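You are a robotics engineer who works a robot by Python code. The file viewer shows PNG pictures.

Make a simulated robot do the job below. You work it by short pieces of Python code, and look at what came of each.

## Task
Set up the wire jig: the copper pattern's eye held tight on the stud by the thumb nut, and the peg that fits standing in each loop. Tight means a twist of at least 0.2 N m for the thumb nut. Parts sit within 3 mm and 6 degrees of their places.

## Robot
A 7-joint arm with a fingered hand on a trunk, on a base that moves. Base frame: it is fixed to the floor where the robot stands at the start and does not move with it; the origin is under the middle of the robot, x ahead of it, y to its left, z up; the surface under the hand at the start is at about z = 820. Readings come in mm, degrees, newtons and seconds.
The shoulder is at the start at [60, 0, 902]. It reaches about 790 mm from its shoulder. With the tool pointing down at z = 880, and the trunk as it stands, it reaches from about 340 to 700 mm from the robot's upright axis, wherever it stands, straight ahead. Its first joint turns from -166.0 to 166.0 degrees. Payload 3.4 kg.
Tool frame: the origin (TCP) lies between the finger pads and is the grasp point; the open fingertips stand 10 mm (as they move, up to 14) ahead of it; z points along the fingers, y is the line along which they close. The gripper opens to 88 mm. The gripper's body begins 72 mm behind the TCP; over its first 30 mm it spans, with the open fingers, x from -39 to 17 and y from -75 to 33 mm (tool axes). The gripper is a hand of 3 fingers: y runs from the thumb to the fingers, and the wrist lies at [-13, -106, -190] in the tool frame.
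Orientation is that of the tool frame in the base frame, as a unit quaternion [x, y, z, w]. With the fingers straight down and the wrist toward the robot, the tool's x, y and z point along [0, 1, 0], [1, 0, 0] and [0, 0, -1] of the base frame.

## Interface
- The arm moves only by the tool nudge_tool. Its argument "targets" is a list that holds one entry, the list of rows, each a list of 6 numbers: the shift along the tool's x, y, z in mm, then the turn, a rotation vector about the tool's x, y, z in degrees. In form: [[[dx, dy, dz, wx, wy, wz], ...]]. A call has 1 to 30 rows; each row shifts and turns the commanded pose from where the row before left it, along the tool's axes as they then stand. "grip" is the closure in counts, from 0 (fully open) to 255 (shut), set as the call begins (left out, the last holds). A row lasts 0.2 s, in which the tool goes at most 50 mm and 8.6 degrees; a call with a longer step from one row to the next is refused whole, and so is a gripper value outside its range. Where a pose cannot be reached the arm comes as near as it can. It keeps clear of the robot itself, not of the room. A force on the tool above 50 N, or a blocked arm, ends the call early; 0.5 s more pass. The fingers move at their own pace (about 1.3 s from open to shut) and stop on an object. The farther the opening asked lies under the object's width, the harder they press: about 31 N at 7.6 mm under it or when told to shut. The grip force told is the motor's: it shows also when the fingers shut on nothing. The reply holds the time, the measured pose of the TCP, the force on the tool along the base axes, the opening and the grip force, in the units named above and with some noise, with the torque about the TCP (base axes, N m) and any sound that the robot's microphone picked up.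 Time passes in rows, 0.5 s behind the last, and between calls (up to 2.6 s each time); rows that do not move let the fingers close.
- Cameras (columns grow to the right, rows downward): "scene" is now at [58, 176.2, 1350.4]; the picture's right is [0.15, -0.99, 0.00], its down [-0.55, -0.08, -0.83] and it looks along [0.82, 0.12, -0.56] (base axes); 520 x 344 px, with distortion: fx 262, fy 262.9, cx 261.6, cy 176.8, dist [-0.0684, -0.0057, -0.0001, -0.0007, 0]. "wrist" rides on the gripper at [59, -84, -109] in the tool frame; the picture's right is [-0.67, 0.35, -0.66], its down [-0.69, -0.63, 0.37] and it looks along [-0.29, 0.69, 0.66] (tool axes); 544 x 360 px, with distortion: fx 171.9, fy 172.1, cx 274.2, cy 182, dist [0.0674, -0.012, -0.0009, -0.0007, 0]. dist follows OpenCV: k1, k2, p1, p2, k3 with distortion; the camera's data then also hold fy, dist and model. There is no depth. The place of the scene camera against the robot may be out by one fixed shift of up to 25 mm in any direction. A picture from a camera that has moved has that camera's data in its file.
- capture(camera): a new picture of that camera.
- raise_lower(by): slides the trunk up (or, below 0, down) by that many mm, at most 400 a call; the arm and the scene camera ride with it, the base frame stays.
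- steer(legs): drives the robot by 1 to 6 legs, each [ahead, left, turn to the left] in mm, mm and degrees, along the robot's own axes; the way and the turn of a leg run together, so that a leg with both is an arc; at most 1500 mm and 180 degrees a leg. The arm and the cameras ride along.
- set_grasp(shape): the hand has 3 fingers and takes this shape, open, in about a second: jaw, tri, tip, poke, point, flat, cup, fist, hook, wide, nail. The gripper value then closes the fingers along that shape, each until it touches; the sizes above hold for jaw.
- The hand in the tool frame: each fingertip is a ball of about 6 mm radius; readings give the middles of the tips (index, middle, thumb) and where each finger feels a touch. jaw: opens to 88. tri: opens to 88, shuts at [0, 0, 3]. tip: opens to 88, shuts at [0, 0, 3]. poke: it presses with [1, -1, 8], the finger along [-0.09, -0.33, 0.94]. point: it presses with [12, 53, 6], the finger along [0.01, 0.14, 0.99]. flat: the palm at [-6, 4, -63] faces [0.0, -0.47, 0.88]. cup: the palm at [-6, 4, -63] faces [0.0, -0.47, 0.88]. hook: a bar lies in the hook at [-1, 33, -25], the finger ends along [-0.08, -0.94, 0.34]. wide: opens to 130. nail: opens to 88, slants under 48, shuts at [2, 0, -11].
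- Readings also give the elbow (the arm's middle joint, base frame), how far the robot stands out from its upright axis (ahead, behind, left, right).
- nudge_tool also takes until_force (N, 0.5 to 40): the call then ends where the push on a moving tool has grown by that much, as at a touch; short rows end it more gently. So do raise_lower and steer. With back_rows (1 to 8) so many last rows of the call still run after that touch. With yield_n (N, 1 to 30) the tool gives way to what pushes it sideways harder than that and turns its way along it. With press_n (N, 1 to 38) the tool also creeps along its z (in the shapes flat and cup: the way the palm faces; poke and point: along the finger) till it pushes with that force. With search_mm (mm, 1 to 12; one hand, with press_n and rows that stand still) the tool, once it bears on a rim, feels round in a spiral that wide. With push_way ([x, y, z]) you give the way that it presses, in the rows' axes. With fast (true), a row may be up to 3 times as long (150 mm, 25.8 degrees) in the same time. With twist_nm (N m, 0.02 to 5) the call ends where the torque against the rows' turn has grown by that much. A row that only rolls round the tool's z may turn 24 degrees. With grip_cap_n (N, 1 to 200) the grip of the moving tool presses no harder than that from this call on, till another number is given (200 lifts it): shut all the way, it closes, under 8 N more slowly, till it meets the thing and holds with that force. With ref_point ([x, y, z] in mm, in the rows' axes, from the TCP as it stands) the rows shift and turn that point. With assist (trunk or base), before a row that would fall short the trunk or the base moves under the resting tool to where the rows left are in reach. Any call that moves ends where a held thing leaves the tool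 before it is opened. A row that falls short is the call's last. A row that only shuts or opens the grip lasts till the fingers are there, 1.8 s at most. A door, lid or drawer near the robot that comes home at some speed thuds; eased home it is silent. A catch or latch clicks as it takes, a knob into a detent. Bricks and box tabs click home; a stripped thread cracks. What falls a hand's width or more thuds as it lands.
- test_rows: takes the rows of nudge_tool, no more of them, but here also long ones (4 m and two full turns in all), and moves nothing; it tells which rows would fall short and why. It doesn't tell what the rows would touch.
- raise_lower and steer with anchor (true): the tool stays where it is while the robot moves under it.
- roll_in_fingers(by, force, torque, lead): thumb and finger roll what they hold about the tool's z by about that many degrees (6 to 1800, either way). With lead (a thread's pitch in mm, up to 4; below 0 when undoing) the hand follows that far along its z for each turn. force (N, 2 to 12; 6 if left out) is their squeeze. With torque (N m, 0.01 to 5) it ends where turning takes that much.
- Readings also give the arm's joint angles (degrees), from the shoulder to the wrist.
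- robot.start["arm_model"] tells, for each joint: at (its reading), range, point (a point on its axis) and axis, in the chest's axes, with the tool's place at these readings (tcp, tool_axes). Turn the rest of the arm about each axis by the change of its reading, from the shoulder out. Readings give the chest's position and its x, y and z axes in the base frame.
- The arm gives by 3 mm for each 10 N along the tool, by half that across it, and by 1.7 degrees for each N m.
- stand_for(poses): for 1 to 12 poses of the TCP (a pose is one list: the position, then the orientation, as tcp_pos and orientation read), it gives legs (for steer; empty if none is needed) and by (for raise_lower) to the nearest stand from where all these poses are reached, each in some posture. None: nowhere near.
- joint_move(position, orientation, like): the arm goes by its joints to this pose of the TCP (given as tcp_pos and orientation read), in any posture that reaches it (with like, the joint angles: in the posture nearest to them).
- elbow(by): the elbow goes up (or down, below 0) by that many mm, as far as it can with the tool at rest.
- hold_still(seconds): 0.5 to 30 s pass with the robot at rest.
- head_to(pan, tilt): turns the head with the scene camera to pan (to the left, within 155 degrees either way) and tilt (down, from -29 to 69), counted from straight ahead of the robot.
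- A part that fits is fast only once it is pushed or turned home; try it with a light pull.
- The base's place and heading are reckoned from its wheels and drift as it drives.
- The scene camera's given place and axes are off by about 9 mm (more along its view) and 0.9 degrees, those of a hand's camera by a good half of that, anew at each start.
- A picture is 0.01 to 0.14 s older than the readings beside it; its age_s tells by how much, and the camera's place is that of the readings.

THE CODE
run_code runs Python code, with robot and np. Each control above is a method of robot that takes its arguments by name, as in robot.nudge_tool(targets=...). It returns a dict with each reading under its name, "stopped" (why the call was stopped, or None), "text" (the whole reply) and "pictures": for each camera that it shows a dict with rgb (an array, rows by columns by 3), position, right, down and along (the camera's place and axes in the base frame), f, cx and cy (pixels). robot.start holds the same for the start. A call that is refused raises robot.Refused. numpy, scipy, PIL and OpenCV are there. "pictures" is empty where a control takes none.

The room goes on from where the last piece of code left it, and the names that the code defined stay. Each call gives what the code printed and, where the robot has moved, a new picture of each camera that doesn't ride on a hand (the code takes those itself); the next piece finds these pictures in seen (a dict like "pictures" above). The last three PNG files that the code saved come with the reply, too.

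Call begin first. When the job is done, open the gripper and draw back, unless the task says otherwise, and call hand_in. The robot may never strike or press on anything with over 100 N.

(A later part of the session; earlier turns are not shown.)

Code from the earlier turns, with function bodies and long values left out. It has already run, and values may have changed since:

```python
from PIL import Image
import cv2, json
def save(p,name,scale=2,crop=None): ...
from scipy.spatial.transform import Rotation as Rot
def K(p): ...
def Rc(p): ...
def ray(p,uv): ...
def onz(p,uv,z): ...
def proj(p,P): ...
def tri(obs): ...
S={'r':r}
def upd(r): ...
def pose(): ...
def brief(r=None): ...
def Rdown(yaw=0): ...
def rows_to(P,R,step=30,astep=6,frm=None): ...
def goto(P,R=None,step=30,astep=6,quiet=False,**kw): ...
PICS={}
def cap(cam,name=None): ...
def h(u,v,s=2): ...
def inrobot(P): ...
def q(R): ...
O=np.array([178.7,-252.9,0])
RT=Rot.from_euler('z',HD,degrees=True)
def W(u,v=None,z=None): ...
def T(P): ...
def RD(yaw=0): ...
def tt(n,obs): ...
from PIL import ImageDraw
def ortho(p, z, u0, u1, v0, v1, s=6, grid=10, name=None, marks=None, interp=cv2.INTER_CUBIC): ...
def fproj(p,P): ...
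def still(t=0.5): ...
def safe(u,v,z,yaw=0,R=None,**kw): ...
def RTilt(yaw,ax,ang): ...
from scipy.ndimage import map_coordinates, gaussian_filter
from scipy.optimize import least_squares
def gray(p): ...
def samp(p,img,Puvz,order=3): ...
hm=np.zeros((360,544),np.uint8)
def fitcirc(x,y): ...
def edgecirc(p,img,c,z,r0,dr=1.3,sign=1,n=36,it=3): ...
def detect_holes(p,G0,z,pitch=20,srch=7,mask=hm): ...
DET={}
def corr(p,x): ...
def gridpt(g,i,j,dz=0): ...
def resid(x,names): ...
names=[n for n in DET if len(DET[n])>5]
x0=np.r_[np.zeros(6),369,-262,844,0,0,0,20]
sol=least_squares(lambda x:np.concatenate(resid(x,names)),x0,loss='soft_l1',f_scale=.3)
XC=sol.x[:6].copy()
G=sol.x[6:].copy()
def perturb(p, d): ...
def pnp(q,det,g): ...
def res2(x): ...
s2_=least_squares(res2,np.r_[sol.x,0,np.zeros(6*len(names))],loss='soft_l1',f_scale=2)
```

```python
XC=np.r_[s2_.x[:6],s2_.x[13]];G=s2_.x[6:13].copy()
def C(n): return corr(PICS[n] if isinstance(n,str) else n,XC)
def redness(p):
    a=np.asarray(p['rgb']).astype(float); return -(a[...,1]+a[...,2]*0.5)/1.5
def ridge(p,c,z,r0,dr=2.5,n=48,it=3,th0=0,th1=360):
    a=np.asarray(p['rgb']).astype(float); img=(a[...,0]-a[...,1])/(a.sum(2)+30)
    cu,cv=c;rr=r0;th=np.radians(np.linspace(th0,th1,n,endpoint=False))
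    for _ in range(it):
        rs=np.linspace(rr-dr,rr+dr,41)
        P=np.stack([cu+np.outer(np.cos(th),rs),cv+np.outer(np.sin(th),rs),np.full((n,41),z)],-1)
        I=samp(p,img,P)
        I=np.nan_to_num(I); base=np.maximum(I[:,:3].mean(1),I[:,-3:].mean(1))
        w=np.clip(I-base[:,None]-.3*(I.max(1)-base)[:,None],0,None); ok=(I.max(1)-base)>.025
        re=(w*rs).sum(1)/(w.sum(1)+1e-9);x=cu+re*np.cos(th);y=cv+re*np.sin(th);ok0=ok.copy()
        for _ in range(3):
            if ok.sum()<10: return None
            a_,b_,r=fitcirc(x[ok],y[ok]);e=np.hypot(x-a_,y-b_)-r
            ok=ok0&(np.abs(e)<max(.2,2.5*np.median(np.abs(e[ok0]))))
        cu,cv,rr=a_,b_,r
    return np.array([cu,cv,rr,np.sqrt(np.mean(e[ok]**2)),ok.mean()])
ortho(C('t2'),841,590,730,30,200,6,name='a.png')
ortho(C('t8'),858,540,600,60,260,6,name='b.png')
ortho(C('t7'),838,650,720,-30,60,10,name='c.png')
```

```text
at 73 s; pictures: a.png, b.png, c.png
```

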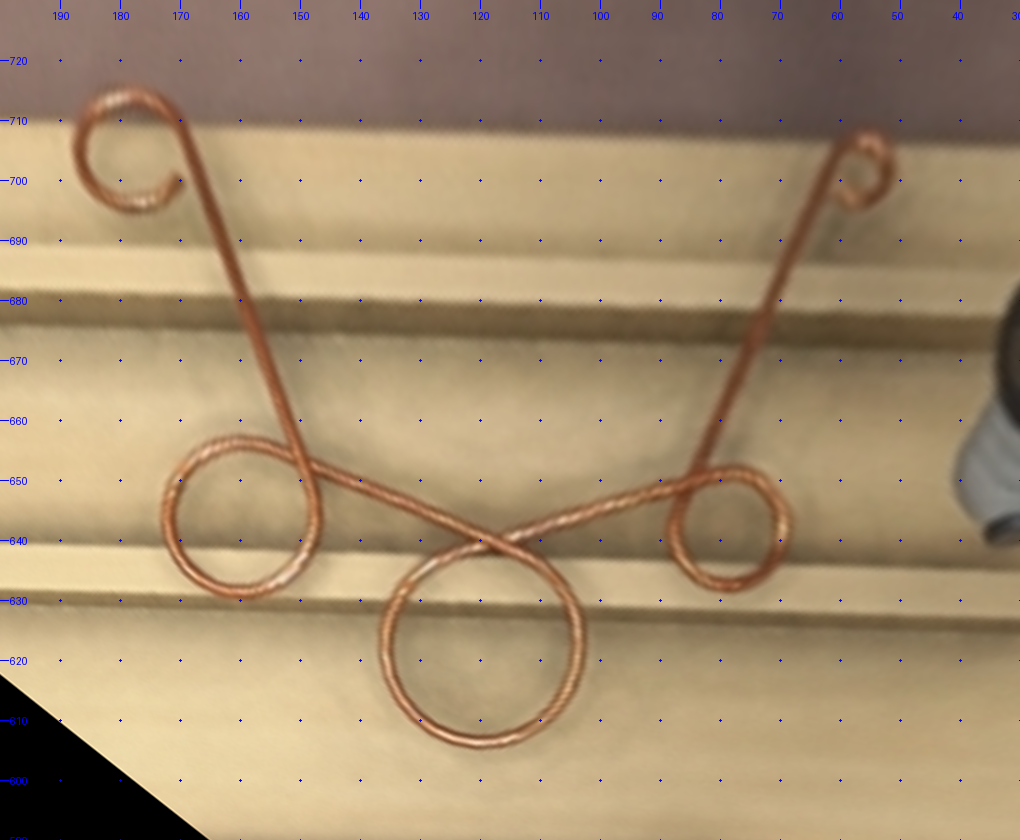

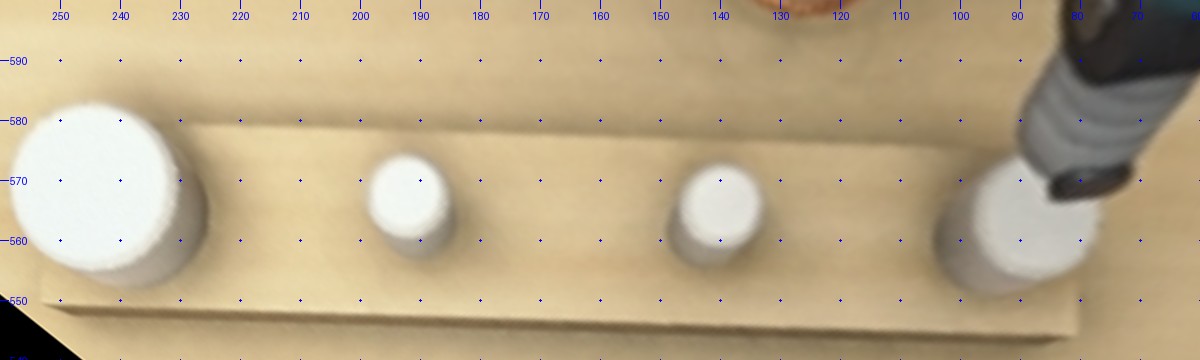

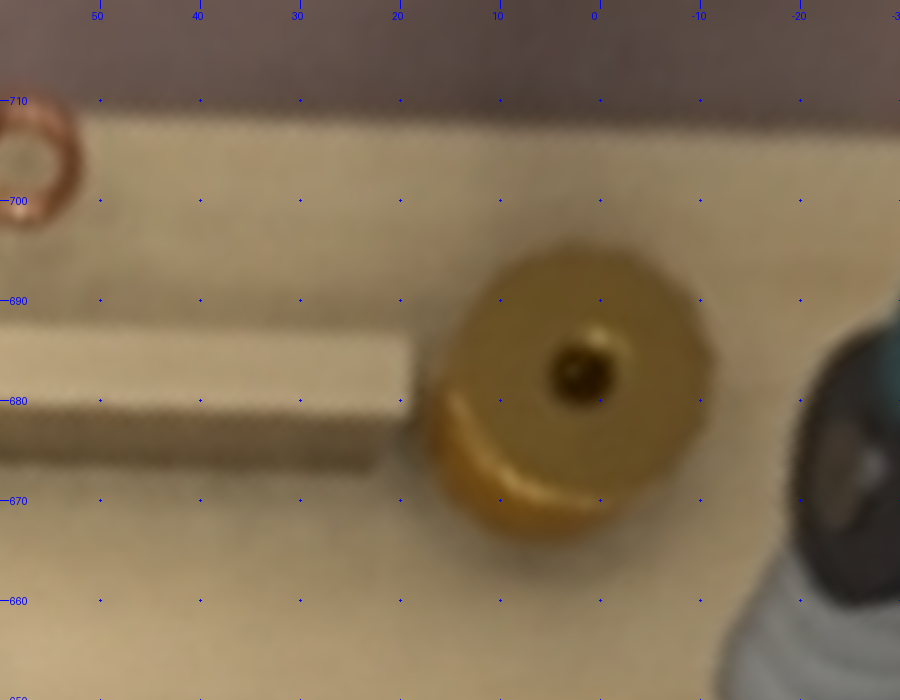

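```python
def multi(fn,views,z0):
    obs=[];rs=[]
    for n in views:
        q=C(n);e=fn(q,z0)
        if e is None: continue
        obs.append((q,fproj(q,W(e[0],e[1],z0))[0],e,n))
    return obs
def report(label,obs,z0,maxe=.25):
    good=[o for o in obs if o[2][3]<maxe and o[2][4]>.5]
    X,res=tri([(o[0],o[1]) for o in good]);Xt=T(X)
    print(label,Xt)
    for o,rr in zip(good,res):
        cz=o[0]['position'][2];k=(cz-Xt[2])/(cz-z0)
        print('   ',o[3],np.round(T(onz(o[0],o[1],Xt[2]))[:2],2),'r',round(o[2][2]*k,2),'rms',round(o[2][3],2),round(o[2][4],2))
    return Xt
V=['t0','t1','t2','t3','t4','t5','t6','t7','t8','t9','t10']
F={}
for lab,c,r0 in [('eye',(702,57),5),('small',(642,78.5),9.2),('big',(622.5,119.7),16),('med',(644,159.7),12.5),('hook',(705,178),9)]:
    F[lab]=report(lab,multi(lambda q,z:ridge(q,c,z,r0),V,841),841,.3)
def blue(q): return np.asarray(q['rgb']).astype(float)[...,2]
for lab,c,r0 in [('p1',(569,244.5),14),('p2',(567.3,192),7),('p3',(566,140),7),('p4',(564,87.5),10.5)]:
    F[lab]=report(lab,multi(lambda q,z:edgecirc(q,blue(q),c,z,r0,dr=2.5,sign=-1),V,858),858)
```

```text
eye [700.55  58.12 842.24]
    t2 [700.6   57.48] r 4.77 rms 0.08 0.52
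    t6 [700.1  58.8] r 4.6 rms 0.08 0.67
    t7 [701.02  58.2 ] r 4.77 rms 0.07 0.58
small [641.8   79.01 840.63]
    t1 [641.69  78.25] r 9.18 rms 0.23 0.81
    t2 [641.87  78.71] r 9.25 rms 0.13 0.77
    t4 [642.77  78.79] r 9.5 rms 0.08 0.52
    t5 [641.62  79.4 ] r 9.2 rms 0.22 0.88
    t6 [641.35  79.74] r 9.09 rms 0.1 0.69
    t7 [641.87  79.87] r 9.14 rms 0.28 0.92
    t10 [641.48  78.16] r 8.91 rms 0.14 0.54
big [622.4  119.68 841.12]
    t0 [623.41 118.78] r 15.86 rms 0.1 0.54
    t1 [622.32 119.13] r 16.03 rms 0.25 0.85
    t2 [622.7  119.47] r 16.12 rms 0.21 0.88
    t3 [621.79 119.18] r 15.95 rms 0.08 0.6
    t5 [622.11 120.53] r 16.09 rms 0.12 0.81
    t6 [622.35 120.44] r 16.08 rms 0.11 0.83
    t7 [622.14 120.6 ] r 15.97 rms 0.14 0.71
    t8 [622.38 120.46] r 15.92 rms 0.15 0.69
    t10 [622.35 118.67] r 15.9 rms 0.14 0.71
med [643.31 159.31 841.59]
    t0 [644.6  158.54] r 12.29 rms 0.16 0.6
    t1 [642.96 158.68] r 12.4 rms 0.13 0.6
    t2 [643.29 158.99] r 12.42 rms 0.11 0.67
    t3 [642.35 158.72] r 12.45 rms 0.09 0.56
    t4 [643.89 159.29] r 12.31 rms 0.07 0.56
    t5 [642.96 160.36] r 12.4 rms 0.17 0.77
    t6 [643.26 159.9 ] r 12.41 rms 0.25 0.9
    t7 [643.4  160.43] r 12.31 rms 0.19 0.77
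    t8 [643.14 160.16] r 12.35 rms 0.17 0.52
    t10 [643.04 158.13] r 12.2 rms 0.22 0.75
hook [703.78 177.63 841.83]
    t1 [703.64 176.93] r 8.73 rms 0.12 0.58
    t2 [703.96 177.44] r 8.86 rms 0.23 0.79
    t3 [702.67 177.  ] r 8.77 rms 0.1 0.62
    t4 [704.44 177.44] r 8.85 rms 0.12 0.54
    t5 [704.13 178.69] r 8.88 rms 0.1 0.6
    t6 [703.74 178.18] r 8.96 rms 0.14 0.75
    t7 [704.3  178.76] r 9.04 rms 0.2 0.83
    t8 [703.54 178.4 ] r 8.72 rms 0.14 0.56
    t10 [703.33 175.96] r 8.7 rms 0.11 0.6
p1 [568.91 243.27 859.95]
    t4 [569.46 242.81] r 13.5 rms 0.07 0.78
    t8 [568.26 243.47] r 13.71 rms 0.05 0.89
    t9 [569.  243.5] r 13.59 rms 0.14 0.89
p2 [567.66 190.94 858.01]
    t0 [568.23 190.52] r 6.81 rms 0.06 0.75
    t3 [567.01 190.26] r 6.84 rms 0.04 0.94
    t4 [568.11 190.91] r 6.66 rms 0.11 0.75
    t8 [567.06 191.96] r 6.73 rms 0.09 0.72
    t9 [567.86 191.01] r 6.66 rms 0.11 0.92
p3 [565.81 138.83 857.42]
    t0 [566.41 138.27] r 6.69 rms 0.06 0.72
    t1 [565.11 138.54] r 6.71 rms 0.09 0.78
    t4 [566.58 138.32] r 6.8 rms 0.13 0.86
    t5 [564.98 139.88] r 6.88 rms 0.06 0.83
    t8 [565.61 139.79] r 6.69 rms 0.07 0.69
    t10 [566.11 138.04] r 6.74 rms 0.08 0.81
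p4 [564.54  85.89 855.52]
    t0 [564.98  85.65] r 10.19 rms 0.09 0.78
    t1 [563.8   85.96] r 10.44 rms 0.1 0.78
    t8 [564.48  86.12] r 10.47 rms 0.1 0.69
    t10 [564.88  85.88] r 10.25 rms 0.09 0.78
at 73 s; pictures: none, as the robot has not moved
```

```python
safe(450,-250,980,0)
r=upd(robot.set_grasp(shape='tip')); print(r['fingertips'],r['grip_width'])
TIP={}
ims=[]
for g in [0,60,110,140,170,200,230,255]:
    r=upd(robot.nudge_tool(targets=[[[0]*6]*3],grip=g)); TIP[g]=(r['grip_width'],r['fingertips']); print(g,r['grip_width'],r['fingertips'],r['gripper_force'])
    p=cap('wrist','tip%d'%g)
def tool_of(p):
    # tool pose from the (uncorrected) camera pose
    return p['pose']
def draw_tips(p,tips,crop=(190,130,390,310),s=4):
    q=C(p);P0,R0=p['pose']
    im=Image.fromarray(np.asarray(p['rgb']).astype(np.uint8)).crop(crop);im=im.resize((im.width*s,im.height*s),Image.BICUBIC);d=ImageDraw.Draw(im)
    for t in tips:
        X=P0+R0.apply(t);uv=fproj(q,X)[0];dist=(X-q['position'])@q['along'];rr=6*q['f']/dist*s
        x=(uv[0]+.5-crop[0])*s;y=(uv[1]+.5-crop[1])*s
        d.ellipse([x-rr,y-rr,x+rr,y+rr],outline=(255,255,0))
    return im
def sheet(ims,name,cols=2):
    w=max(i.width for i in ims);hh=max(i.height for i in ims);rows=(len(ims)+cols-1)//cols
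    I=Image.new('RGB',(w*cols,hh*rows))
    for k,i in enumerate(ims): I.paste(i,(w*(k%cols),hh*(k//cols)))
    I.save(name)
sheet([draw_tips(PICS['tip%d'%g],TIP[g][1]) for g in [0,110,170,255]],'a.png')
upd(robot.nudge_tool(targets=[[[0]*6]*3],grip=110));
upd(robot.head_to(pan=-35,tilt=45)); save(cap('scene'),'b.png',2.5)
```

```text
[[1.6, 49.0, 2.5], [-6.6, -3.5, -38.1], [0.2, -50.3, 1.1]] 87.9
0 87.9 [[1.6, 49.0, 2.5], [-7.2, -3.4, -39.6], [0.2, -50.3, 1.1]] 0.0
60 65.7 [[-0.6, 39.5, 2.5], [-7.1, -3.3, -40.3], [-0.3, -41.3, 2.0]] 0.0
110 49.5 [[0.1, 30.4, 3.2], [-7.8, -3.0, -38.9], [0.2, -31.4, 2.5]] 0.0
140 39.7 [[0.3, 25.9, 3.6], [-7.8, -3.0, -38.9], [0.9, -25.9, 1.7]] 0.1
170 25.3 [[0.3, 19.6, 4.0], [-7.4, -3.1, -38.4], [0.6, -20.9, 3.1]] 0.0
200 18.6 [[0.2, 14.8, 2.8], [-6.6, -3.2, -40.2], [0.0, -14.6, 2.2]] 0.1
230 7.7 [[0.4, 10.5, 4.1], [-8.3, -3.1, -39.0], [0.5, -9.8, 2.2]] 0.2
255 0.0 [[4.9, -16.8, -5.9], [-8.3, 0.5, -43.7], [-2.9, 12.4, -5.9]] 30.7
at 91 s; pictures: scene, a.png, b.png
```

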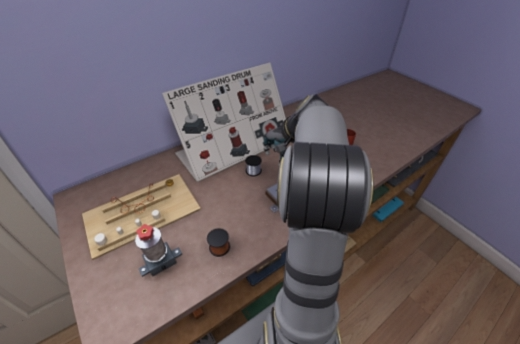

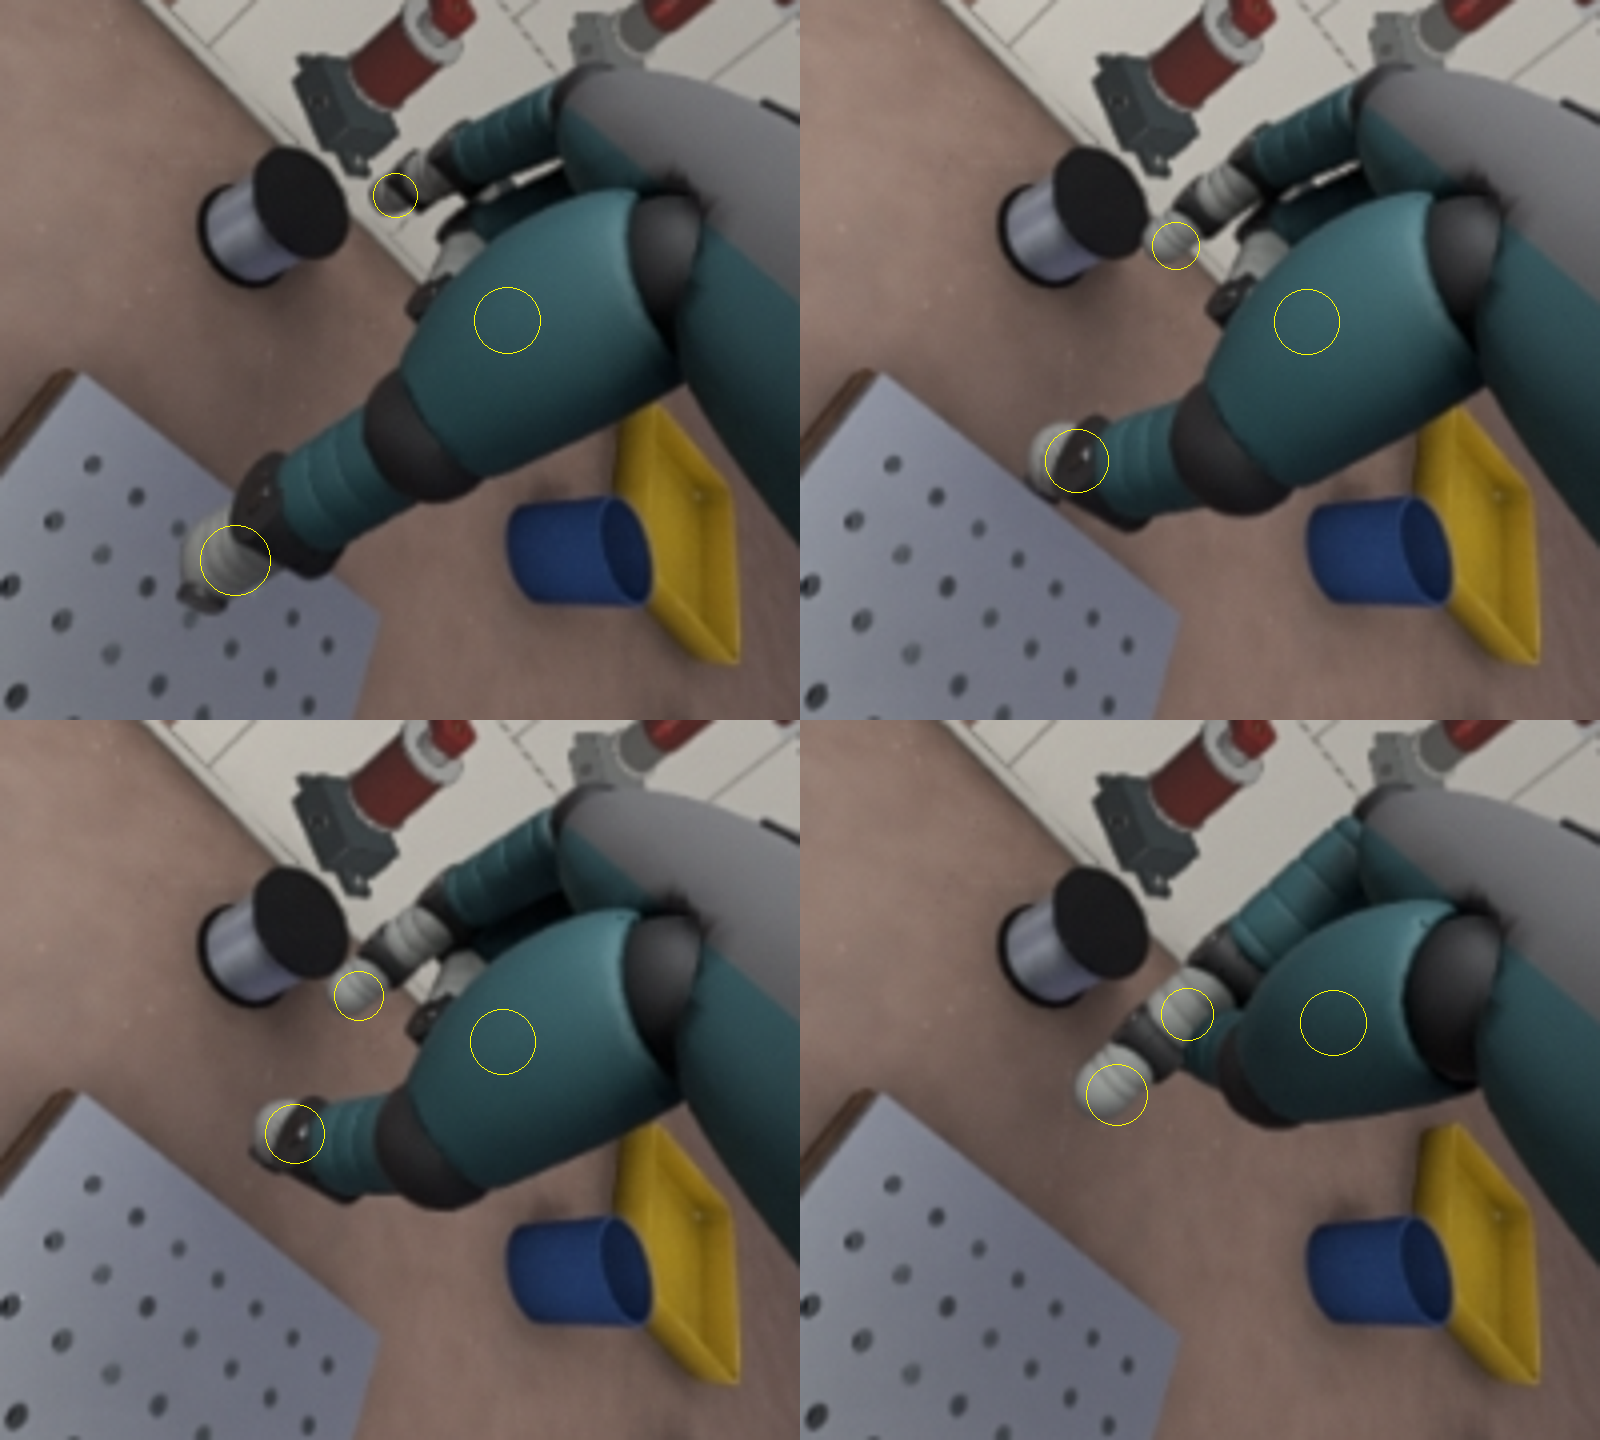

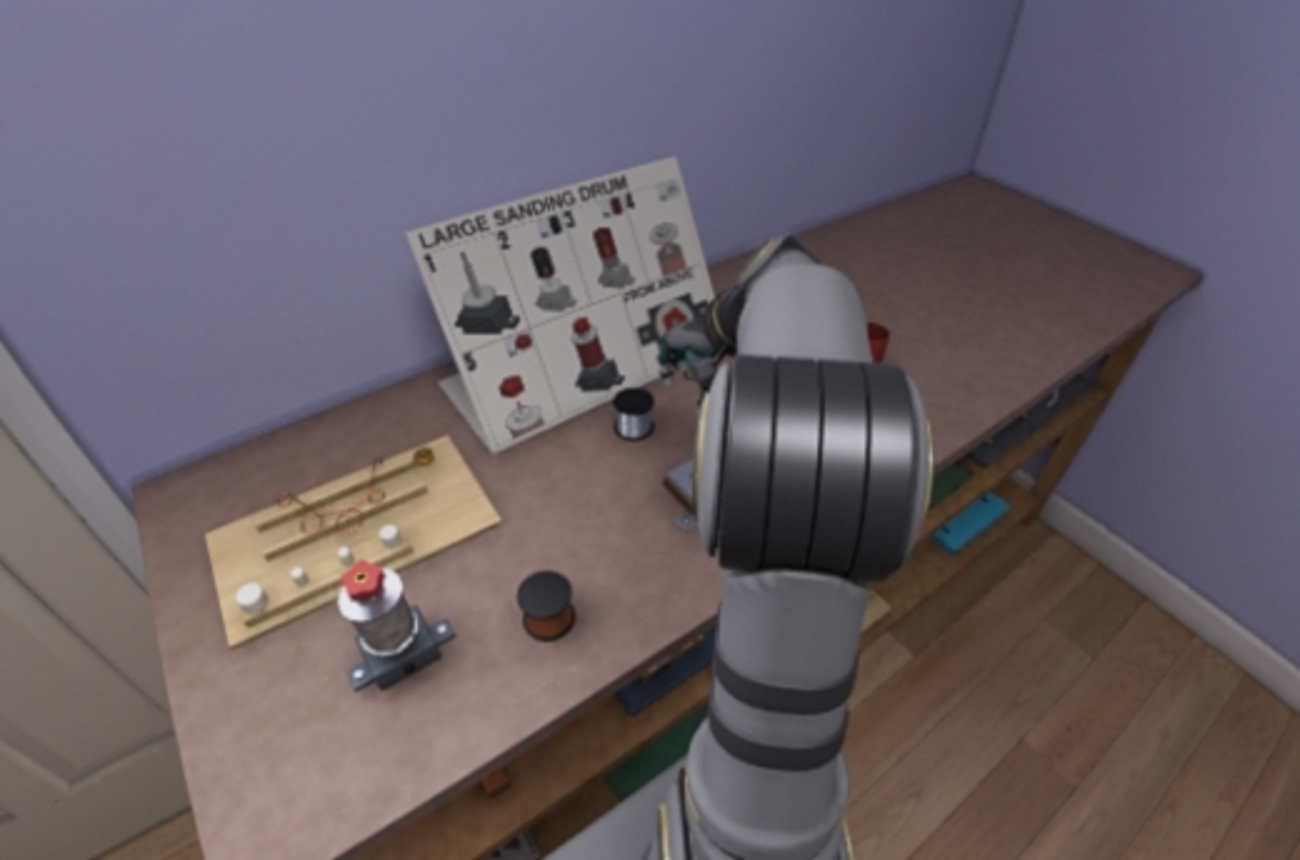

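```python
def longrows(seq):
    frm=pose();rows=[]
    for P,R in seq:
        rows+=rows_to(P,R,step=2000,astep=45,frm=frm);frm=(np.array(P,float),R)
    return rows
seq=[(W(540,0,1000),RD(45)),(W(622,120,930),RD(88.6)),(W(622,120,843),RD(88.6)),(W(622,120,930),RD(88.6)),(W(560,0,1000),RD(45)),(W(470,-200,980),RD(-30)),(W(445,-321,920),RD(-90)),(W(445,-321,853),RD(-90))]
print(robot.test_rows(targets=[longrows(seq)])['text'])
seq=[(W(445,-321,980),RD(-90)),(W(445,-321,980),RD(-180)),(W(445,-321,853),RD(-180))]
print(robot.test_rows(targets=[longrows(seq)])['text'])
r=still();print(r['text'])
```

```text
would fall short: row 2, 4 (row 2: the arm is stretched; short by 7.0 mm and 2.0 degrees; another posture of the arm reaches the last pose; with assist the robot looks for a place from which the rows are in reach)
fingertips at the last pose, as now bent (base frame): [[685.0, -507.0, 849.0], [671.0, -475.0, 892.0], [672.0, -446.0, 851.0]]
would fall short: row 5, 6 (row 5: joint 6 at its end (1 is at the shoulder); short by 1.0 mm and 20.0 degrees; no clear posture reaches the last pose from here; it does with the base 100.0 mm ahead and 0.0 to the left; it does with the tool turned by [-8.0, -13.0, 0.0] degrees about the base axes; with assist the robot looks for a place from which the rows are in reach)
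fingertips at the last pose, as now bent (base frame): [[648.0, -483.0, 849.0], [680.0, -469.0, 891.0], [709.0, -470.0, 850.0]]
clock: 91.4
tcp_pos: [670.9, -406.3, 980.6]
orientation: [0.63, 0.777, 0.002, 0.0]
force: [0.5, -0.6, -0.2]
mean force: [-0.08, 0.22, -0.17]
moment: [0.01, 0.01, -0.01]
grip_width: 49.3
gripper_force: 0.0
shape: tip
fingertips: [[0.0, 30.7, 3.4], [-6.4, -2.8, -38.5], [-0.3, -31.2, 1.6]]
joint angles: [32.6, 12.3, -11.6, 100.8, 39.6, 45.5, -66.3]
elbow: [318.3, -281.6, 1257.4]
trunk travel left (down, up): [-485.0, 105.0]
robot x, y, heading: [178.7, -252.9, 11.8]
stands out: [496.0, 275.0, 272.0, 315.0]
chest position: [178.3, -253.6, 1010.6]
chest axes: [[0.9786, 0.206, 0.0004], [-0.206, 0.9786, -0.0001], [-0.0004, 0.0, 1.0]]
head pan, tilt: [-35.0, 45.0]
at 91 s; pictures: scene
```

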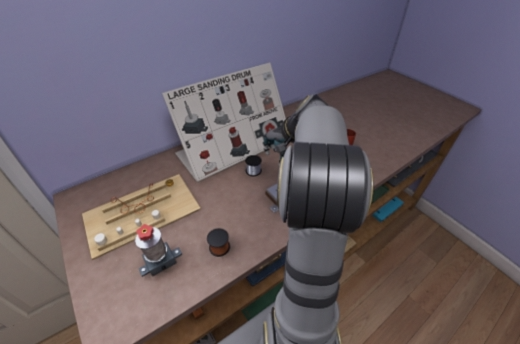

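```python
upd(robot.raise_lower(by=70)); brief()
seq=[(W(520,0,1000),RD(44)),(W(615,110,900),RD(88.6)),(W(622,120,843),RD(88.6)),(W(615,110,900),RD(88.6)),(W(540,0,980),RD(45)),(W(470,-200,980),RD(-30)),(W(445,-321,920),RD(-90)),(W(445,-321,853),RD(-90))]
print(len(longrows(seq)));print(robot.test_rows(targets=[longrows(seq)])['text'])
upd(robot.head_to(pan=0,tilt=45));
```

```text
t 93.0 stop None pos [671.5, -405.3, 1050.1] q [0.63, 0.777, 0.001, 0.0] F [0.0, -0.7, 1.1] M [0.0, 0.01, 0.02] w 49.3 gf 0.0
10
every row is in reach
fingertips at the last pose, as now bent (base frame): [[685.0, -507.0, 849.0], [671.0, -476.0, 892.0], [672.0, -447.0, 851.0]]
at 94 s; pictures: scene
```

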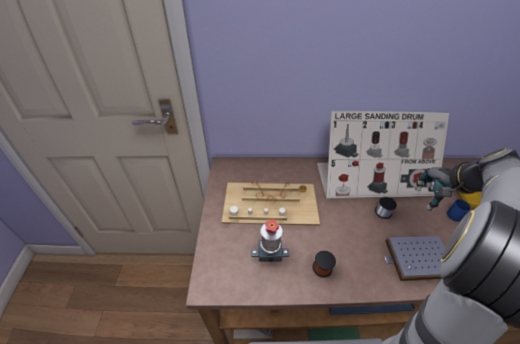

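```python
def CJ(n):
    q=C(n);d,e=pnp(q,DET[n],G);return perturb(q,d)
def cropat(q,Puvz,half=16,s=12,circles=(),raw=None):
    uv=fproj(q,W(Puvz))[0];x0,y0=int(uv[0])-half,int(uv[1])-half
    im=Image.fromarray(np.asarray(q['rgb']).astype(np.uint8)).crop((x0,y0,x0+2*half,y0+2*half)).resize((2*half*s,2*half*s),Image.BICUBIC)
    d=ImageDraw.Draw(im);th=np.linspace(0,2*np.pi,25)
    for c in circles:
        P=np.stack([c[0]+c[3]*np.cos(th),c[1]+c[3]*np.sin(th),c[2]+0*th],1)
        w=(fproj(q,O+RT.apply(P))+.5-[x0,y0])*s
        for a in w: d.ellipse([a[0]-1,a[1]-1,a[0]+1,a[1]+1],fill=c[4] if len(c)>4 else (255,0,0))
    return im
st=gridpt(G,0,0);print(st)
sheet([cropat(CJ(n),st+[0,0,6],circles=[(*st,3),(*(st+[0,0,12]),3,(0,255,0))]) for n in ['j1','j2','j3','j4','j5','j6','j7','j8','j9','j10','j11','j0']],'a.png',4)
nut=np.array([681.5,2.5,838])
sheet([cropat(C(n),nut+[0,0,-4],half=24,s=8,circles=[(*nut,13)]) for n in ['t0','t1','t3','t4','t5','t7','t10','j0']],'b.png',4)
```

```text
[ 364.59 -261.51  845.46]
at 94 s; pictures: a.png, b.png
```

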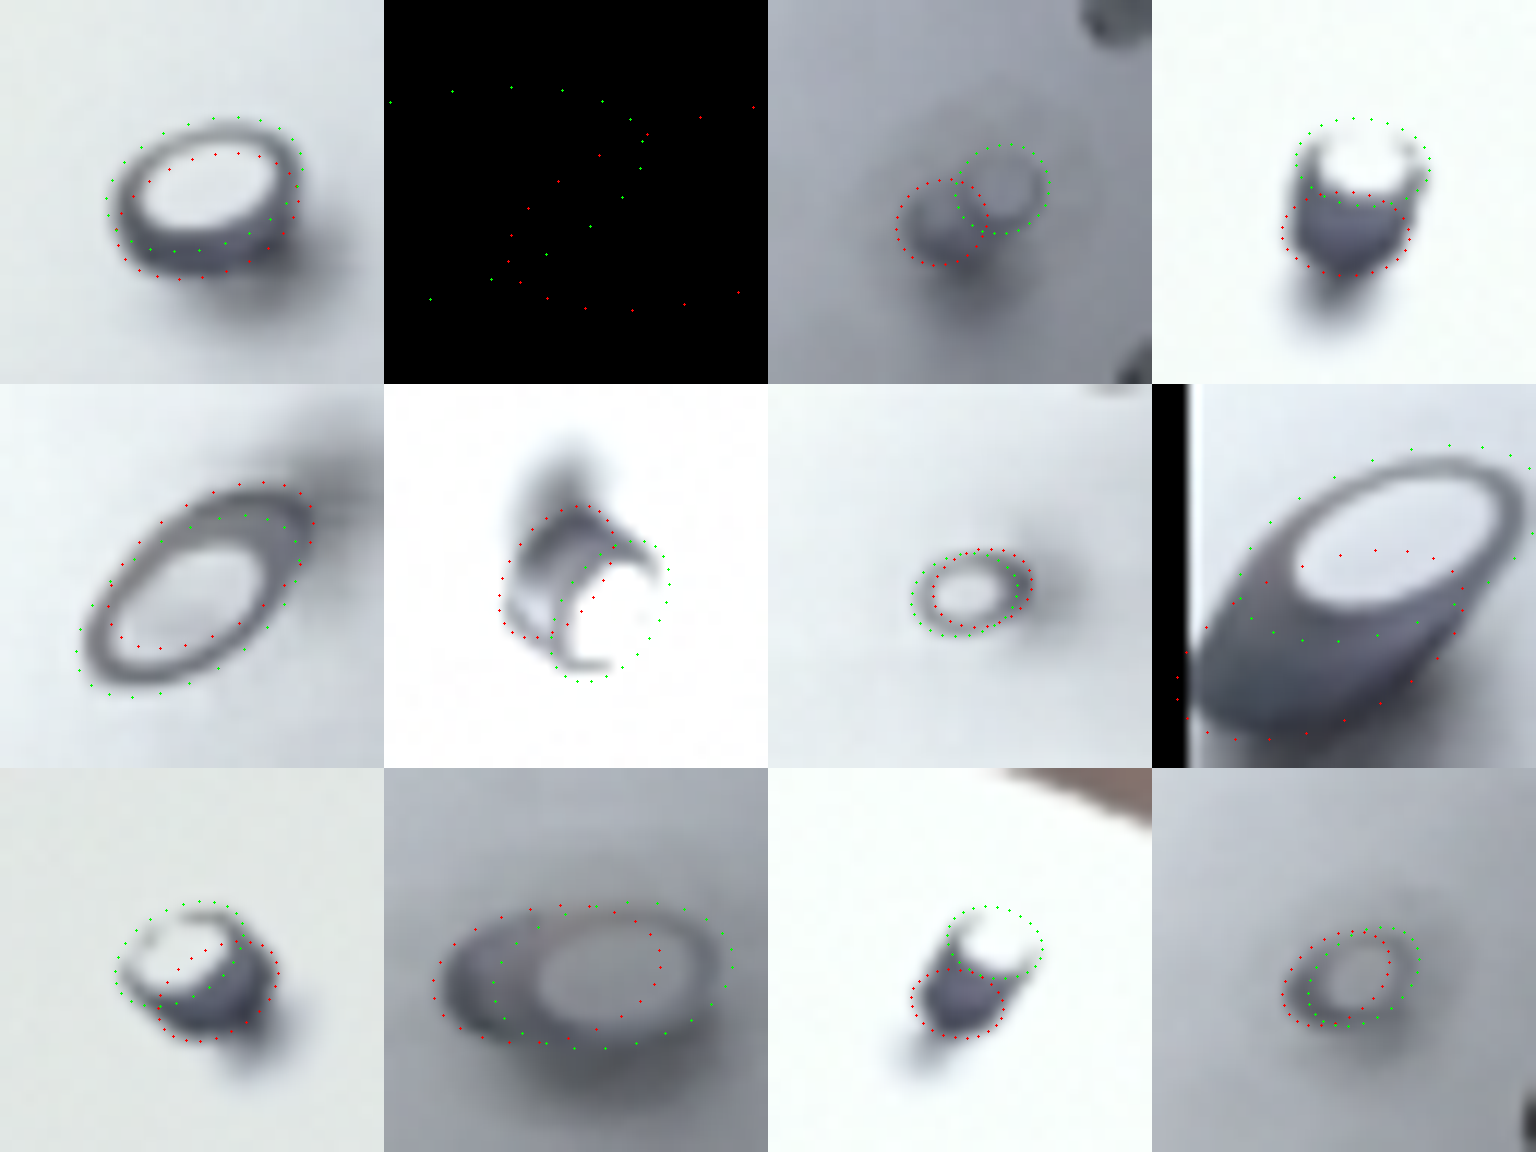

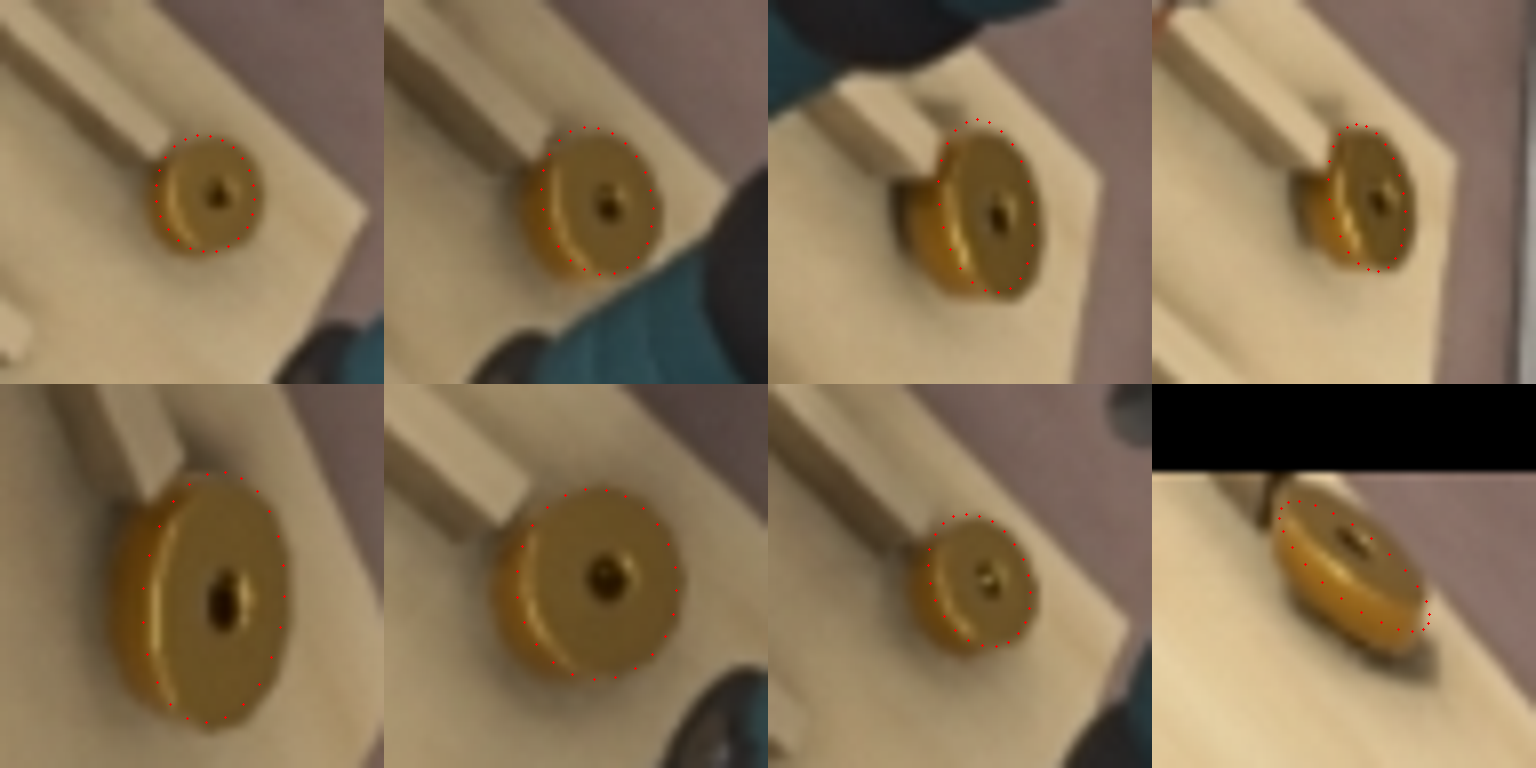

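```python
upd(robot.nudge_tool(targets=[[[0]*6]*2],grip=145))
safe(445,-300,960,-45); safe(445,-321,900,-90); safe(445,-321,866,-90); r=still(); print(r['text'])
p=cap('wrist','k0')
r=upd(robot.nudge_tool(targets=[[[0,0,1,0,0,0]]*16],until_force=2.0)); print(r['text'])
r=still(); print(T(r['tcp_pos']),r['mean force'],r['fingertips'])
p=cap('wrist','k1'); save(p,'a.png',2.5)
```

```text
clock: 101.3
tcp_pos: [680.0, -476.6, 866.8]
orientation: [0.995, 0.103, -0.002, 0.003]
force: [0.9, -0.5, -0.3]
mean force: [0.4, -0.02, -0.08]
moment: [-0.01, 0.0, 0.02]
grip_width: 37.6
gripper_force: 0.0
shape: tip
fingertips: [[-0.6, 25.4, 3.1], [-7.5, -2.9, -39.8], [-0.6, -25.8, 2.0]]
joint angles: [-14.1, 60.1, -59.5, 97.1, 28.7, 28.9, 46.7]
elbow: [459.9, -165.4, 1193.8]
trunk travel left (down, up): [-555.0, 35.0]
robot x, y, heading: [178.7, -252.9, 11.8]
stands out: [522.0, 275.0, 272.0, 365.0]
chest position: [178.7, -253.1, 1080.2]
chest axes: [[0.9786, 0.206, 0.0], [-0.206, 0.9786, -0.0003], [-0.0001, 0.0003, 1.0]]
head pan, tilt: [-0.1, 45.0]
clock: 104.5
tcp_pos: [678.2, -475.7, 856.4]
orientation: [0.995, 0.103, -0.002, 0.003]
force: [0.8, 0.3, 1.5]
moment: [-0.01, -0.01, 0.01]
grip_width: 38.1
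gripper_force: 0.0
shape: tip
fingertips: [[-0.6, 25.4, 3.1], [-7.5, -2.9, -39.8], [-0.6, -25.8, 2.0]]
touch: [[2.6, 26.7, 10.4], -, [3.2, -29.1, 10.8]]
joint angles: [-13.6, 61.1, -58.5, 97.0, 29.2, 27.8, 47.0]
elbow: [462.7, -167.3, 1191.4]
joints allow a turn about the tool's z of: [80.0, -170.0]
trunk travel left (down, up): [-553.0, 37.0]
robot x, y, heading: [178.7, -252.9, 11.8]
stands out: [522.0, 275.0, 272.0, 365.0]
chest position: [178.6, -253.1, 1080.2]
chest axes: [[0.9786, 0.206, 0.0001], [-0.206, 0.9786, -0.0003], [-0.0002, 0.0003, 1.0]]
head pan, tilt: [-0.1, 45.0]
stopped in row 13: the force on the tool changed by as much as was asked; the commanded pose now lies on the row's line, as far along as the tool got
[ 446.21 -320.42  857.1 ] [-0.22, 0.42, 2.12] [[-0.6, 25.4, 3.1], [-7.5, -2.9, -39.8], [0.0, -24.3, 2.9]]
at 105 s; pictures: scene, a.png
```

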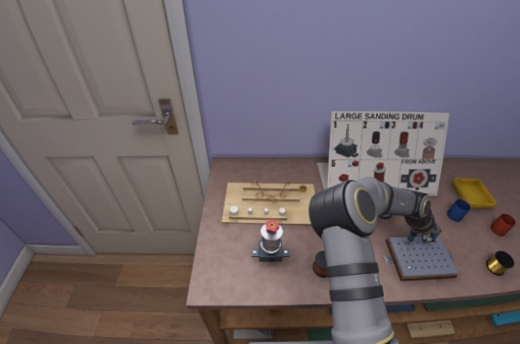

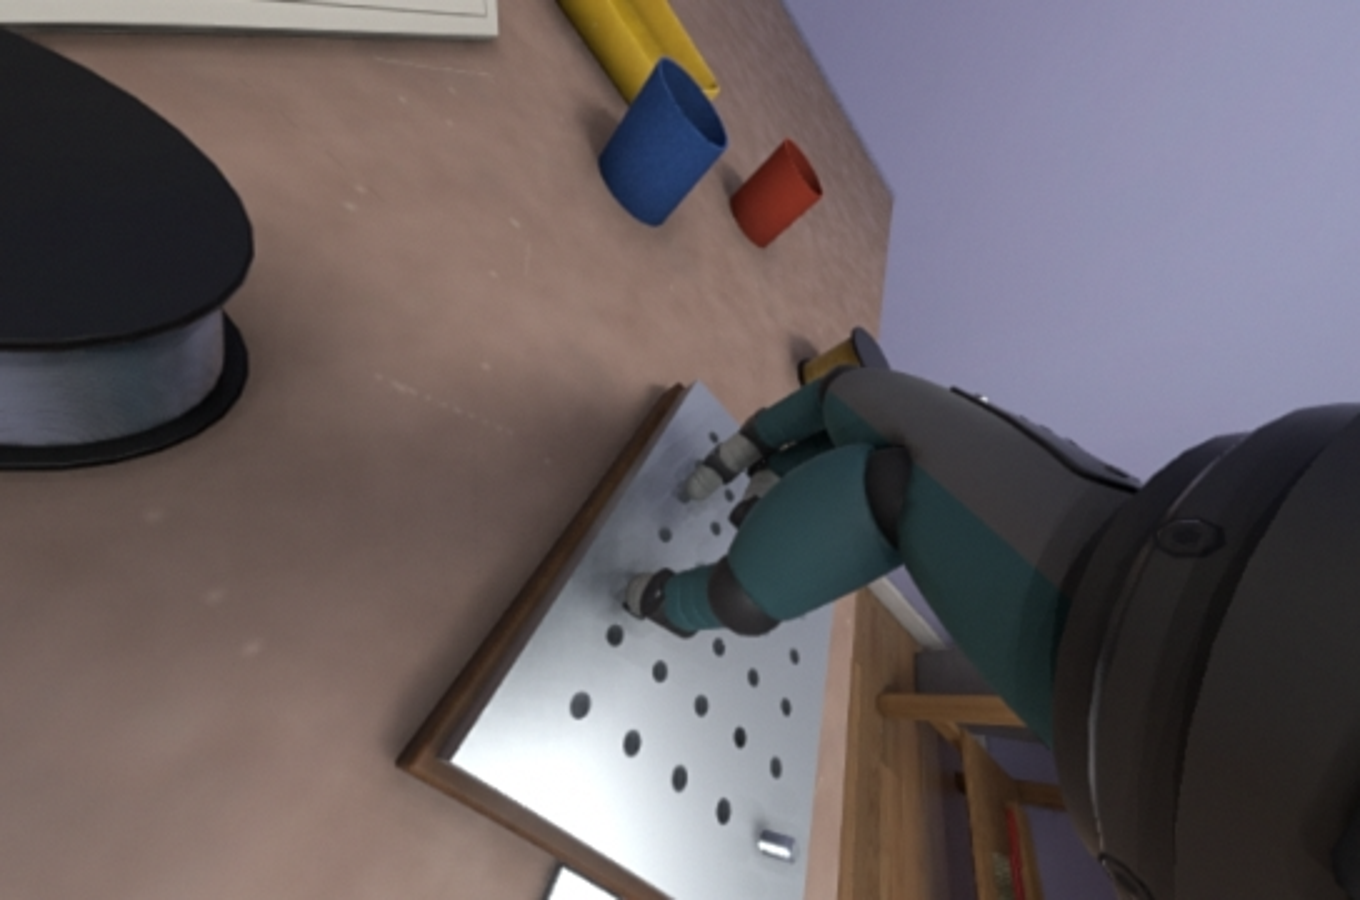

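```python
Rs=[];ps_=[]
for n,p in PICS.items():
    if p['f']<200 and n[0] in 'tj' and not n.startswith('tip'):
        P0,R0=p['pose'];Rs.append((R0.inv()*Rot.from_matrix(Rc(p))).as_quat());ps_.append(R0.inv().apply(p['position']-P0))
RCT=Rot.from_quat(Rs).mean();PCT=np.mean(ps_,0);print(PCT,np.std(ps_,0),RCT.as_matrix().T)
RCT2=RCT*Rot.from_rotvec(np.radians(XC[3:6]));PCT2=PCT+RCT.apply(XC[:3]);print(PCT2)
def toolpose(q):
    R=Rot.from_matrix(Rc(q))*RCT2.inv();return np.array(q['position'])-R.apply(PCT2),R
hm2=np.zeros((360,544),np.uint8)
cv2.fillPoly(hm2,[np.array([(243,245),(246,222),(270,205),(268,185),(300,155),(330,140),(420,160),(544,150),(544,360),(420,360),(400,290),(355,238),(300,260),(265,260)])],1)
def jigcam(p,mask=hm2,srch=3,verbose=True,excl=()):
    q=C(p);det,b=detect_holes(q,G[:2],G[2],srch=srch,mask=mask)
    det=[d for d in det if d[0] not in excl]
    for it in range(2):
        d,e=pnp(q,det,G);q2=perturb(q,d)
        res=np.array([np.linalg.norm(fproj(q2,W(gridpt(G,*k[0])))[0]-k[1]) for k in det])
        det=[k for k,r_ in zip(det,res) if r_<max(.25,2.5*np.median(res))]
    if verbose:
        P,R=toolpose(q2);P0,R0=toolpose(q)
        print('holes',len(det),'rms %.3f'%e,'true TCP',T(P),'minus read',T(P)-T(P0),'rot',np.degrees(RT.inv().apply((R*R0.inv()).as_rotvec())))
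    return q2
for n in ['k0','k1']: jigcam(PICS[n])
for i in range(3):
    r=upd(robot.nudge_tool(targets=[[[0,0,-4,0,0,0]]])); print(T(r['tcp_pos']))
    jigcam(cap('wrist'))
    r=still(); print(T(r['tcp_pos']))
    jigcam(cap('wrist'))
```

```text
[  59.9   -83.17 -109.74] [1.01 0.91 0.99] [[-0.67  0.35 -0.66]
 [-0.69 -0.63  0.37]
 [-0.28  0.69  0.66]]
[  62.74  -88.01 -110.41]
holes 13 rms 0.046 true TCP [ 443.63 -319.67  865.22] minus read [-1.01 -0.68  0.49] rot [-0.    0.18 -0.  ]
holes 12 rms 0.052 true TCP [ 443.32 -319.27  856.04] minus read [-0.46 -1.51 -0.26] rot [-0.04  0.11 -0.  ]
[ 444.23 -320.11  859.6 ]
holes 12 rms 0.045 true TCP [ 443.17 -319.75  859.29] minus read [-1.88 -0.46  1.42] rot [-0.08  0.14 -0.01]
[ 444.23 -320.11  859.7 ]
holes 12 rms 0.055 true TCP [ 443.2  -319.73  859.47] minus read [-1.87 -0.54  1.51] rot [-0.1   0.13 -0.01]
[ 445.67 -320.51  863.  ]
holes 12 rms 0.052 true TCP [ 443.23 -319.47  862.83] minus read [-1.35  0.61  1.04] rot [-0.01  0.22 -0.03]
[ 445.67 -320.51  863.2 ]
holes 12 rms 0.037 true TCP [ 443.18 -319.49  863.17] minus read [-1.36  0.57  1.18] rot [-0.02  0.15 -0.02]
[ 443.79 -320.22  866.4 ]
holes 13 rms 0.043 true TCP [ 443.23 -319.06  866.7 ] minus read [-1.31 -0.19  0.25] rot [0.12 0.07 0.04]
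[ 443.87 -320.34  866.7 ]
holes 13 rms 0.057 true TCP [ 443.15 -319.16  866.96] minus read [-1.41 -0.28  0.2 ] rot [0.05 0.1  0.02]
at 109 s; pictures: scene
```

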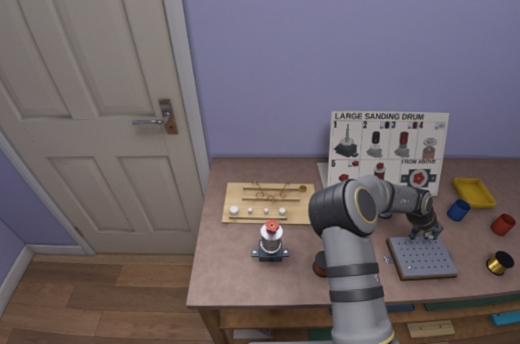

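```python
qk=jigcam(cap('wrist'))
CMD={'p':toolpose(qk)[0],'R':toolpose(qk)[1]}
def apply_rows(rows):
    for row in rows:
        CMD['p']=CMD['p']+CMD['R'].apply(row[:3]);CMD['R']=CMD['R']*Rot.from_rotvec(np.radians(row[3:]))
def mv(u,v,z,yaw=None,R=None,step=25,astep=5,test=True,**kw):
    if R is None: R=CMD['R'] if yaw is None else RD(yaw)
    rows=rows_to(W(u,v,z),R,step,astep,frm=(CMD['p'],CMD['R']))
    if test:
        t=robot.test_rows(targets=[rows[:30]])['text']
        if 'every row' not in t: raise RuntimeError(t)
    while rows:
        r=upd(robot.nudge_tool(targets=[rows[:30]],**kw))
        if r['stopped']:
            print('STOPPED',r['text']); CMD['p'],CMD['R']=pose(); raise RuntimeError(r['stopped'])
        apply_rows(rows[:30]); rows=rows[30:]
    return r
def grip(g,n=2,**kw):
    return upd(robot.nudge_tool(targets=[[[0]*6]*n],grip=g,**kw))
CAL=[]
for yaw,ax,ang in [(-90,'x',0),(-60,'x',0),(-30,'x',0),(0,'x',0),(0,'x',22),(0,'x',-22),(0,'y',22),(0,'y',-22),(30,'x',0),(60,'x',0)]:
    R=RTilt(yaw,ax,ang); mv(430,-325,900,R=R); still(); p=cap('wrist'); q2=jigcam(p)
    CAL.append((p,q2,CMD['p'].copy(),CMD['R']))
    P,Rr=toolpose(q2);print('   vs cmd',T(P)-T(CMD['p']),np.degrees(RT.inv().apply((Rr*CMD['R'].inv()).as_rotvec())))
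A=np.concatenate([np.hstack([np.eye(3),toolpose(q)[1].as_matrix()]) for _,q,_,_ in CAL]);b=np.concatenate([q['position'] for _,q,_,_ in CAL])
s=np.linalg.lstsq(A,b,rcond=None)[0];print(T(s[:3]),s[3:],PCT2);print((A@s-b).reshape(-1,3))
```

```text
holes 13 rms 0.061 true TCP [ 443.19 -319.13  867.07] minus read [-1.38 -0.24  0.31] rot [0.04 0.05 0.03]
holes 23 rms 0.052 true TCP [ 430.38 -325.47  900.42] minus read [-0.85  0.05 -1.03] rot [ 0.01  0.03 -0.07]
   vs cmd [ 0.38 -0.47  0.42] [ 0.21  0.21 -0.07]
holes 22 rms 0.065 true TCP [ 430.05 -326.48  900.06] minus read [ 0.31  0.49 -1.46] rot [ 0.02 -0.02  0.05]
   vs cmd [ 0.05 -1.48  0.06] [-0.04 -0.29  0.28]
holes 26 rms 0.072 true TCP [ 430.82 -327.03  900.18] minus read [-0.17 -0.35  0.61] rot [-0.14  0.06 -0.01]
   vs cmd [ 0.82 -2.03  0.18] [-0.11  0.13  0.01]
holes 28 rms 0.071 true TCP [ 431.39 -327.8   900.8 ] minus read [-0.07  0.35 -0.1 ] rot [ 0.06 -0.11  0.01]
   vs cmd [ 1.39 -2.8   0.8 ] [-0.13 -0.14  0.23]
holes 24 rms 0.049 true TCP [ 431.29 -327.72  900.34] minus read [0.84 0.42 0.84] rot [-0.02 -0.02  0.04]
   vs cmd [ 1.29 -2.72  0.34] [-0.16  0.05  0.31]
holes 30 rms 0.052 true TCP [ 431.3  -327.49  900.29] minus read [-0.76  0.65 -0.21] rot [0.   0.12 0.01]
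   vs cmd [ 1.3  -2.49  0.29] [0.02 0.06 0.18]
holes 27 rms 0.071 true TCP [ 431.66 -327.42  899.58] minus read [0.18 0.66 0.43] rot [-0.   -0.16 -0.01]
   vs cmd [ 1.66 -2.42 -0.42] [ 0.16 -0.28 -0.01]
holes 30 rms 0.060 true TCP [ 431.43 -326.96  900.94] minus read [-1.25 -0.49  0.18] rot [ 0.06  0.12 -0.09]
   vs cmd [ 1.43 -1.96  0.94] [ 0.1  -0.11  0.08]
holes 32 rms 0.058 true TCP [ 432.22 -327.1   899.72] minus read [-0.15  0.43 -0.16] rot [-0.06  0.13 -0.01]
   vs cmd [ 2.22 -2.1  -0.28] [ 0.27 -0.2  -0.08]
holes 26 rms 0.055 true TCP [ 433.01 -326.68  900.08] minus read [0.21 0.13 0.45] rot [-0.04  0.22 -0.06]
   vs cmd [ 3.01 -1.68  0.08] [-0.06 -0.13  0.28]
[ 431.7  -325.81  899.98] [  61.12  -88.26 -110.68] [  62.74  -88.01 -110.41]
[[-0.27 -0.15 -0.17]
 [ 0.12  0.09  0.18]
 [-0.13 -0.09  0.08]
 [-0.01  0.38 -0.55]
 [ 0.23  0.35 -0.02]
 [ 0.07  0.07 -0.15]
 [-0.2  -0.03  0.04]
 [ 0.08 -0.24 -0.11]
 [ 0.11 -0.22  0.52]
 [ 0.   -0.15  0.17]]
at 132 s; pictures: scene
```

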